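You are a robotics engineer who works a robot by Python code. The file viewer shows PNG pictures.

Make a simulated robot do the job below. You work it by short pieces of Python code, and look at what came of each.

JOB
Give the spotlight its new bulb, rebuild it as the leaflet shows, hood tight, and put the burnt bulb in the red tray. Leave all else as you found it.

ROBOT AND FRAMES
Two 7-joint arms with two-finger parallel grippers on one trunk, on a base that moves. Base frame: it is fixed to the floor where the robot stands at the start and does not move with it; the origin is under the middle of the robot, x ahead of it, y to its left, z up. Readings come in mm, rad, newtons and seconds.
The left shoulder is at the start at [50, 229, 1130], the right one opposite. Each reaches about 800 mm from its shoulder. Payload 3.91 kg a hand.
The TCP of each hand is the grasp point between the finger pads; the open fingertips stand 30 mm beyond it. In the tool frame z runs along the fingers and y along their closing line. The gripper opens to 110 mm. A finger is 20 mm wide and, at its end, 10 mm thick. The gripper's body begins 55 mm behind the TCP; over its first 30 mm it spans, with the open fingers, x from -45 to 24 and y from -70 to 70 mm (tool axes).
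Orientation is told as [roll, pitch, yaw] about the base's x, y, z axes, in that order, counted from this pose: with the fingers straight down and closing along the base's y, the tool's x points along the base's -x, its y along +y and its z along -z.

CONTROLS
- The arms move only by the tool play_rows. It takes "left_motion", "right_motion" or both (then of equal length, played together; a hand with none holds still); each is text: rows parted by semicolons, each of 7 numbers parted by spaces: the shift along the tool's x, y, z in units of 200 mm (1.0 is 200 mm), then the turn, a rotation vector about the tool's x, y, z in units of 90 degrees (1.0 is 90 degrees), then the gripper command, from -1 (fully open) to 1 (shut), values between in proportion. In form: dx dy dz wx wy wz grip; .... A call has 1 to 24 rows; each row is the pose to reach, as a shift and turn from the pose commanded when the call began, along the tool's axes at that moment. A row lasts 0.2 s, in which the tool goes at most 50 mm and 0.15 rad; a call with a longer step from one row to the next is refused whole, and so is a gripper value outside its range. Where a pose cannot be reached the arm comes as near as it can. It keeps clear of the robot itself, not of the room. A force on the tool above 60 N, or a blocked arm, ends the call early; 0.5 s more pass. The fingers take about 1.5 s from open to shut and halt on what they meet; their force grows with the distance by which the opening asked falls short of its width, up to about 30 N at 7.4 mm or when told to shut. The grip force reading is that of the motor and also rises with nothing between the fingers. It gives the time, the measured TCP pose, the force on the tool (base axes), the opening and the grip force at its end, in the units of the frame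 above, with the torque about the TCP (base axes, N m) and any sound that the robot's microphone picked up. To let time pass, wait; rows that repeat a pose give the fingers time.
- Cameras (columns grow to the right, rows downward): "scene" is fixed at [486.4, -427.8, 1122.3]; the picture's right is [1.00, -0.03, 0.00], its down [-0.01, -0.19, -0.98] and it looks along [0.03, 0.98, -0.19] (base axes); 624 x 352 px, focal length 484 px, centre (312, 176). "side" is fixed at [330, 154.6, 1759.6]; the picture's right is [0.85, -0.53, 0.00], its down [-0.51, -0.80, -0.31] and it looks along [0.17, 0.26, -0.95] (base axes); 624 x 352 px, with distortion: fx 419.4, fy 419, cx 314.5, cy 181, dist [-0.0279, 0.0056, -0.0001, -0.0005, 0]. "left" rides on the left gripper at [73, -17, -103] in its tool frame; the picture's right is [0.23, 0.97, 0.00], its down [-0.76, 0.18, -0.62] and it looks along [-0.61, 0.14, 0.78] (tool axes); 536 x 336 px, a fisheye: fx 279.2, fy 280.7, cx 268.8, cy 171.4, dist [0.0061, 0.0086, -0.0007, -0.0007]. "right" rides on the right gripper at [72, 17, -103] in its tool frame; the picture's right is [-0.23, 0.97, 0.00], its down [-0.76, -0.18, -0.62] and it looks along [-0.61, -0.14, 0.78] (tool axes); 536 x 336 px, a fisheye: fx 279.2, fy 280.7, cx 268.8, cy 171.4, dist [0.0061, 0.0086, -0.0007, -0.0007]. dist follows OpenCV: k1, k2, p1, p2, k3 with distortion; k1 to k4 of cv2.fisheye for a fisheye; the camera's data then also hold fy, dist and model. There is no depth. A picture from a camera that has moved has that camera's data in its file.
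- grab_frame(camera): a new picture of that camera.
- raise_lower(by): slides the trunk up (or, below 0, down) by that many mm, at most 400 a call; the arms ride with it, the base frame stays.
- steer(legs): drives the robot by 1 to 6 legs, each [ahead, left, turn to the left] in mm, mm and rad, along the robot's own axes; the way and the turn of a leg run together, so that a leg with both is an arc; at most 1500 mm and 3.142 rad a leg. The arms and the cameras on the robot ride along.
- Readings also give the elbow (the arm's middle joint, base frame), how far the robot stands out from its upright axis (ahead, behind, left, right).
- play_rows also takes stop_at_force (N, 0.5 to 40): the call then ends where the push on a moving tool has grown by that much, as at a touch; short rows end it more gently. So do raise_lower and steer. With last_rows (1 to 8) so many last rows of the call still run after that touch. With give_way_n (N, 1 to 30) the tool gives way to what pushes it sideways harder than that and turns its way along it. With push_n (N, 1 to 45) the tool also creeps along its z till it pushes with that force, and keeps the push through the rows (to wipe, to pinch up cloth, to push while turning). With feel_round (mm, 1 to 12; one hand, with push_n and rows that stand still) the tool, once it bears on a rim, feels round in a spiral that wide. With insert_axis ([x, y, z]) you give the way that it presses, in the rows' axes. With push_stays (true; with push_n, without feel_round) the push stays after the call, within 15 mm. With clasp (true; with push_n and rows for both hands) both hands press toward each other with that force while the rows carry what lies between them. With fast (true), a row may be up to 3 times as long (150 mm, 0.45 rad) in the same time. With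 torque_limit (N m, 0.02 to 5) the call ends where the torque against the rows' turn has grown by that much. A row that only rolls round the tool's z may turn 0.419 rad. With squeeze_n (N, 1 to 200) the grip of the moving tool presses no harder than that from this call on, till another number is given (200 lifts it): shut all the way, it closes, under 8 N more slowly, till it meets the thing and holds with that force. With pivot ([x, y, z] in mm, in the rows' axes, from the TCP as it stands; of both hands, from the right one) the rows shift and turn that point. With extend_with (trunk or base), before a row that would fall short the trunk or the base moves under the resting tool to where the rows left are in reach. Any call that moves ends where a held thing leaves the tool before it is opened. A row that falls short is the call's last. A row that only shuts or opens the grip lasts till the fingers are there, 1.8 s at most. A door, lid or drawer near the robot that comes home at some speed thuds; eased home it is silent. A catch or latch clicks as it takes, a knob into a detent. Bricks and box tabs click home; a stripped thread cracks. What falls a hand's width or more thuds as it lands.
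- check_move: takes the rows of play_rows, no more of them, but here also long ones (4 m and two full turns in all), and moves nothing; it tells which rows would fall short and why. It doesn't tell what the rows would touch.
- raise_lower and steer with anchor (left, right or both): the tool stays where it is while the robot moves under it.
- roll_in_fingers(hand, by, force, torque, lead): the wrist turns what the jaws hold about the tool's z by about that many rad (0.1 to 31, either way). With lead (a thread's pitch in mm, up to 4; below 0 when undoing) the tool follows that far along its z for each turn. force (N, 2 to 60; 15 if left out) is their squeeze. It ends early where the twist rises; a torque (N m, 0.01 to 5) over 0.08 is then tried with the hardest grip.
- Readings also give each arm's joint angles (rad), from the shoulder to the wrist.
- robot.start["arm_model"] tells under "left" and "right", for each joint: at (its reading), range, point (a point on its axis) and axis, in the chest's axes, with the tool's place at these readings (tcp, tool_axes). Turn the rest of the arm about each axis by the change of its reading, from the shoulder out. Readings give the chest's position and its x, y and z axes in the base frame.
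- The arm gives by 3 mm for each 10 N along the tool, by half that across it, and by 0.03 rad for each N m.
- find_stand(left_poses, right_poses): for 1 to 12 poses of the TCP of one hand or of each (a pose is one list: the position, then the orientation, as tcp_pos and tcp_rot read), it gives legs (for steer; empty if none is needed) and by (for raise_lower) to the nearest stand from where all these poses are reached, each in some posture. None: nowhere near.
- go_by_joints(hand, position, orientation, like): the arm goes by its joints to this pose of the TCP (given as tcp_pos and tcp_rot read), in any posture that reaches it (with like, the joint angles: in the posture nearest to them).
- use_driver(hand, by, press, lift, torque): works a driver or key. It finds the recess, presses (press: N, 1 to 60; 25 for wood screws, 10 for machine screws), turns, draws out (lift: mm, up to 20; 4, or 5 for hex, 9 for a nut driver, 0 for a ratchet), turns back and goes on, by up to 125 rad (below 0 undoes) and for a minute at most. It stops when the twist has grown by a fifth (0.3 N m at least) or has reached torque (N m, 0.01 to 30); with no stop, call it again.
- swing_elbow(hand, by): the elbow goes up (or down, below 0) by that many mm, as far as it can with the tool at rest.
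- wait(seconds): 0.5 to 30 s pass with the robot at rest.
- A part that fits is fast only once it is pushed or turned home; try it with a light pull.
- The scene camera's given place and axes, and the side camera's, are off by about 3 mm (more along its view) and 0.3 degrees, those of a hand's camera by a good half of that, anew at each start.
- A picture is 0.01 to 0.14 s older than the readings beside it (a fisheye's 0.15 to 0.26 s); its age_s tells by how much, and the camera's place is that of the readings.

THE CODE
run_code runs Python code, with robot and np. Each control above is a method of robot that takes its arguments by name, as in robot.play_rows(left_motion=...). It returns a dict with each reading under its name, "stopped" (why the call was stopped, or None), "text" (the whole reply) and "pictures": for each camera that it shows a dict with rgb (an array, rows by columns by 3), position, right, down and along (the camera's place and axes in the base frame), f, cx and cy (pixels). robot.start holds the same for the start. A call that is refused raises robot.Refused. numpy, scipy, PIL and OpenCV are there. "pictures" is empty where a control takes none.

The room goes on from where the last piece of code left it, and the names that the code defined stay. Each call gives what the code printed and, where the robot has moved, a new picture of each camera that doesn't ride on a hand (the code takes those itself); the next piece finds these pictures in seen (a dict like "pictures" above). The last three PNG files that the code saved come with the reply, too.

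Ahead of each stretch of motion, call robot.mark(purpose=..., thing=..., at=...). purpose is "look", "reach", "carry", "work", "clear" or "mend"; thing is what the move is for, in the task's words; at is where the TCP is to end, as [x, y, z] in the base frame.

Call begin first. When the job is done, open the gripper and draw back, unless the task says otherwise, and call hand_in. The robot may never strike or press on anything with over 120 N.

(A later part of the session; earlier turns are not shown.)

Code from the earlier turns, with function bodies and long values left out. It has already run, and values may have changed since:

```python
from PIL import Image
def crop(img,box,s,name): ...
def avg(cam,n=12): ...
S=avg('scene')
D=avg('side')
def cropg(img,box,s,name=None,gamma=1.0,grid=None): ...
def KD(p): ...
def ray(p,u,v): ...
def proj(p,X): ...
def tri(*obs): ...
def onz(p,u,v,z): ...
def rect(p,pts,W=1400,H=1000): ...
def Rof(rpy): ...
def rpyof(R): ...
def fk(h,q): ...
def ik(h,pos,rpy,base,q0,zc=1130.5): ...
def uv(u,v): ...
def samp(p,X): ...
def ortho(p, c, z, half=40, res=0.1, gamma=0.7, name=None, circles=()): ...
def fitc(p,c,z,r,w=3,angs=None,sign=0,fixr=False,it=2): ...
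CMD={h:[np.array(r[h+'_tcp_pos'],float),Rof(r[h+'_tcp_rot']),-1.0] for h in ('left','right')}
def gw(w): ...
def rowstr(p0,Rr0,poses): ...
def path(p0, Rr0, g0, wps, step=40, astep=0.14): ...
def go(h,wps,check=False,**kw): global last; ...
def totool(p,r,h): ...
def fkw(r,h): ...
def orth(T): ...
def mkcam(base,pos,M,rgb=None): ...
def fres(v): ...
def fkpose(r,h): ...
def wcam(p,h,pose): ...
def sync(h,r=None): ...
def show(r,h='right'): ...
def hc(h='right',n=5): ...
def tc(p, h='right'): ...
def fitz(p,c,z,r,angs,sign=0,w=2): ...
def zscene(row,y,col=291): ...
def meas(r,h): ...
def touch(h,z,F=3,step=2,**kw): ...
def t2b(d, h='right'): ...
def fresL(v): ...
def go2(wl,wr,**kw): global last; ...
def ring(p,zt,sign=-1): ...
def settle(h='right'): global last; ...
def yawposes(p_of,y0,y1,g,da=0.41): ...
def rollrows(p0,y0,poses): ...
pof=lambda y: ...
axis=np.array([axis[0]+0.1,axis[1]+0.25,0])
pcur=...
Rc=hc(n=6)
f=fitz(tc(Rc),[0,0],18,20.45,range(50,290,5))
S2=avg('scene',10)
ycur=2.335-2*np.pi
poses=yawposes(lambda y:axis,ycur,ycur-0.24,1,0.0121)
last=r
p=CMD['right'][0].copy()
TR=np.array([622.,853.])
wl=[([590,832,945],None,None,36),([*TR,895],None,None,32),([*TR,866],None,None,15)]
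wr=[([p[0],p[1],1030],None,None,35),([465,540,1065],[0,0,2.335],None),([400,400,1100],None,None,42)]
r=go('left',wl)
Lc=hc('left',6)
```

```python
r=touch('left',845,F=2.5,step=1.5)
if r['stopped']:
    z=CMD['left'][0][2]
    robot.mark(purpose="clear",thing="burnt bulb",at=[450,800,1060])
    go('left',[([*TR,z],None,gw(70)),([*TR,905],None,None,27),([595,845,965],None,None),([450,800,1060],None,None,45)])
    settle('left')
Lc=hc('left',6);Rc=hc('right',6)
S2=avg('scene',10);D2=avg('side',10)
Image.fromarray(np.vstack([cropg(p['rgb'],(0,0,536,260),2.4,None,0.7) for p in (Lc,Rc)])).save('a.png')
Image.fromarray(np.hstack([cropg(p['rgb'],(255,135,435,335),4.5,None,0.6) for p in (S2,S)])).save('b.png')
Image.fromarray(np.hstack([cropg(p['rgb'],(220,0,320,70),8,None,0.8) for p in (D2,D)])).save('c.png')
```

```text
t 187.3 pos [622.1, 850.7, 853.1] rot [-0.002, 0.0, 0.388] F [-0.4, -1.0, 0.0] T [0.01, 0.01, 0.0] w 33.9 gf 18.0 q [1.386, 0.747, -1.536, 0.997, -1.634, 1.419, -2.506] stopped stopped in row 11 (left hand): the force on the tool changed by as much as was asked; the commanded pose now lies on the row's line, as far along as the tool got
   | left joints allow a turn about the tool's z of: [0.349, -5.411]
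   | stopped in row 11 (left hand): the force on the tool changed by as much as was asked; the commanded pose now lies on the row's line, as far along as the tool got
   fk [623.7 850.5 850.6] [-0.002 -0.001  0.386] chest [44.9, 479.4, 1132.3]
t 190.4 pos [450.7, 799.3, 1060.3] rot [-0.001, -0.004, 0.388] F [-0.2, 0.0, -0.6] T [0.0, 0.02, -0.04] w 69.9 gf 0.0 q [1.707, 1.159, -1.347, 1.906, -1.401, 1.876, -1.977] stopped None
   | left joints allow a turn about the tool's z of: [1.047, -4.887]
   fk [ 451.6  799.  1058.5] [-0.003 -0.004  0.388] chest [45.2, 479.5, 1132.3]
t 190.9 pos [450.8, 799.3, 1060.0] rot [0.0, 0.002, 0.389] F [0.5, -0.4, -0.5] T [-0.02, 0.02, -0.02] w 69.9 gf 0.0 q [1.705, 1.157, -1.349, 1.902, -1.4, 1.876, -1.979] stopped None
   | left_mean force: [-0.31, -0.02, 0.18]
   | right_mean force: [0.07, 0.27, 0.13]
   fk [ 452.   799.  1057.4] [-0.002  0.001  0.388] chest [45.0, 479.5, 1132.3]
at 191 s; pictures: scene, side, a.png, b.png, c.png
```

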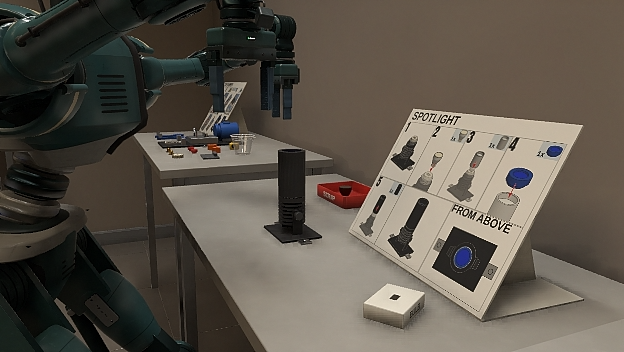

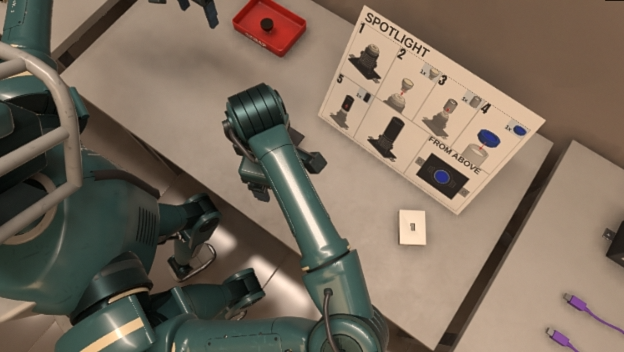

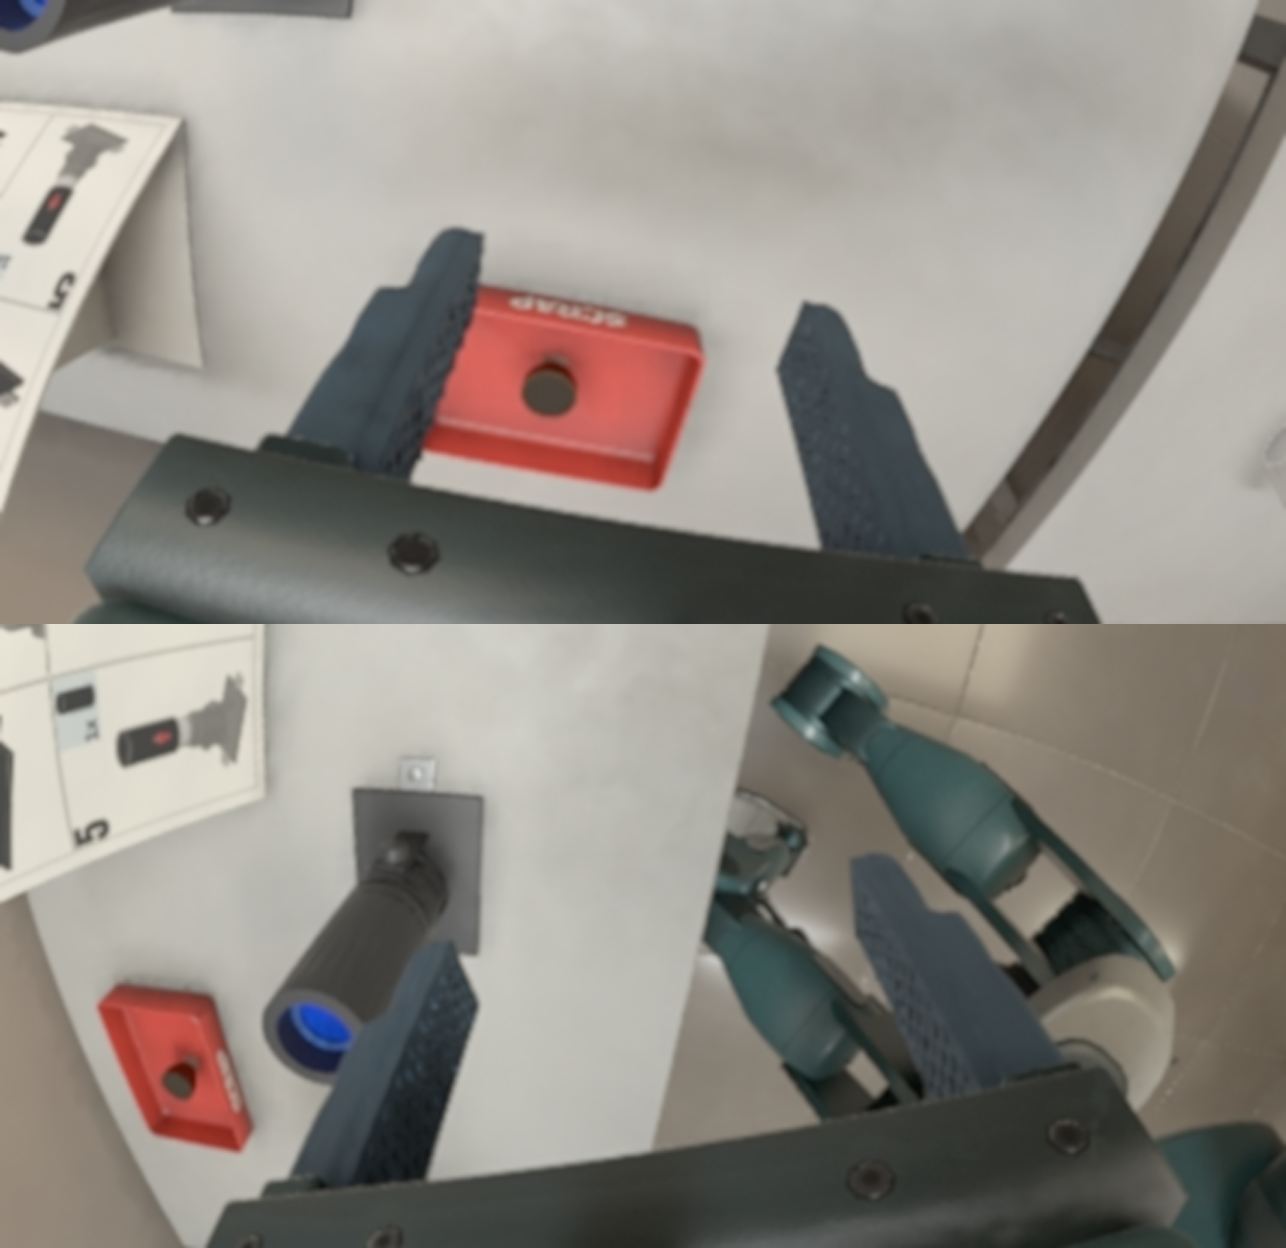

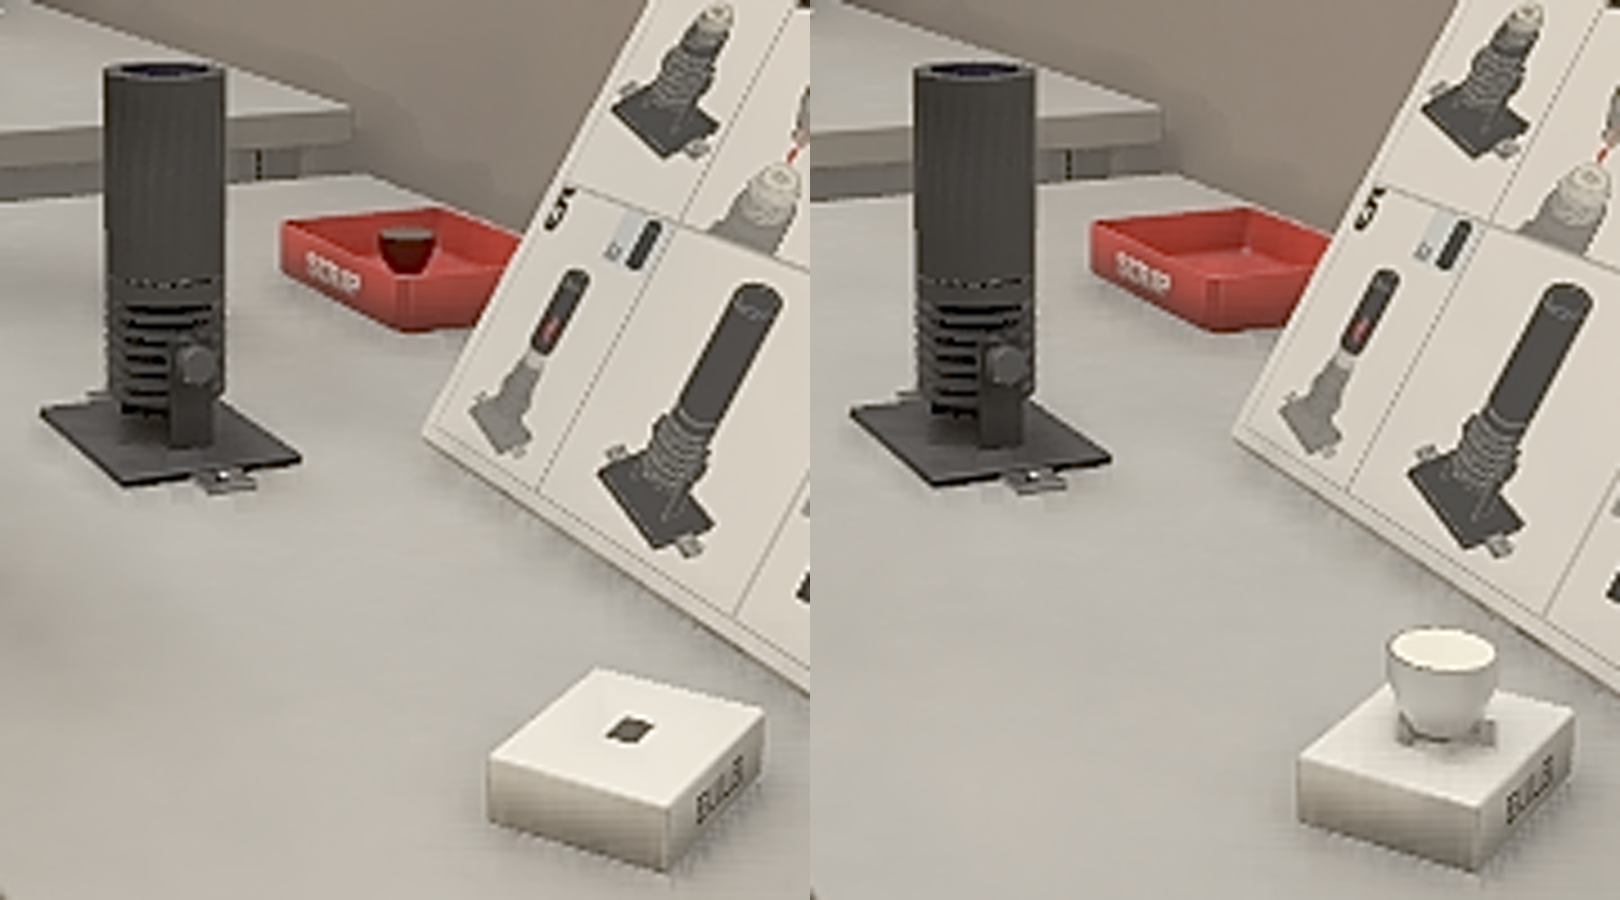

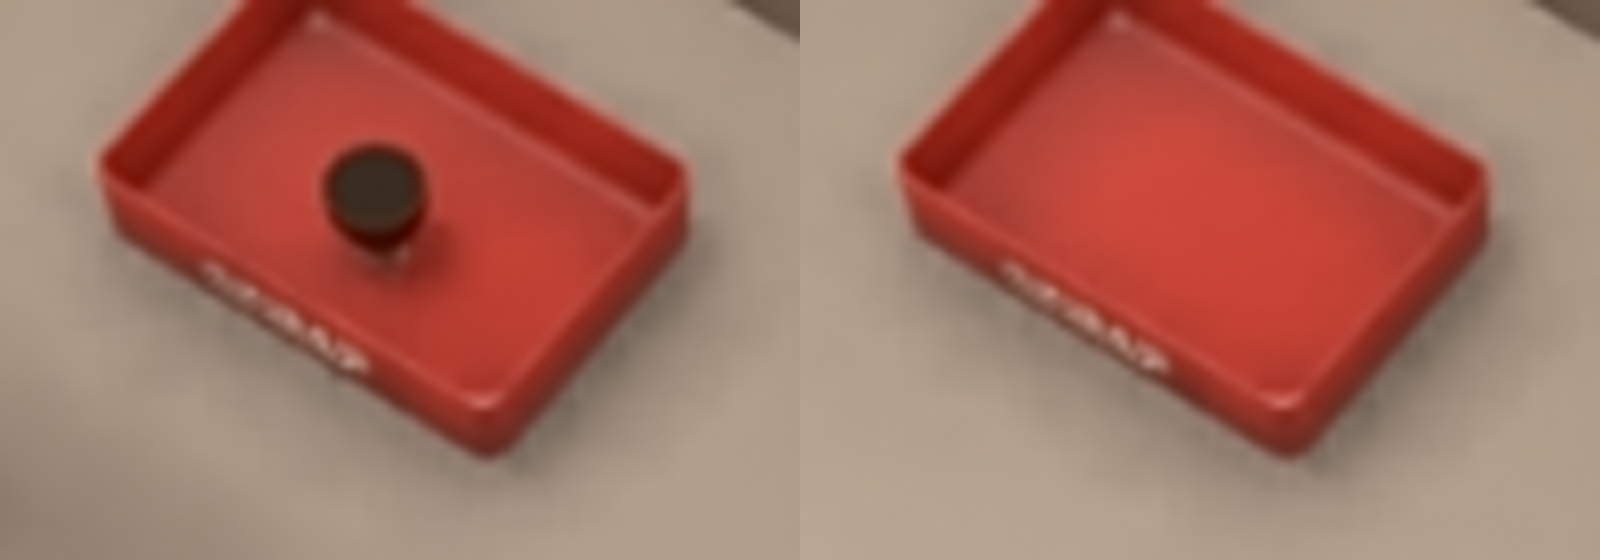

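Request:
hand_in()

```text
Handed in.
```

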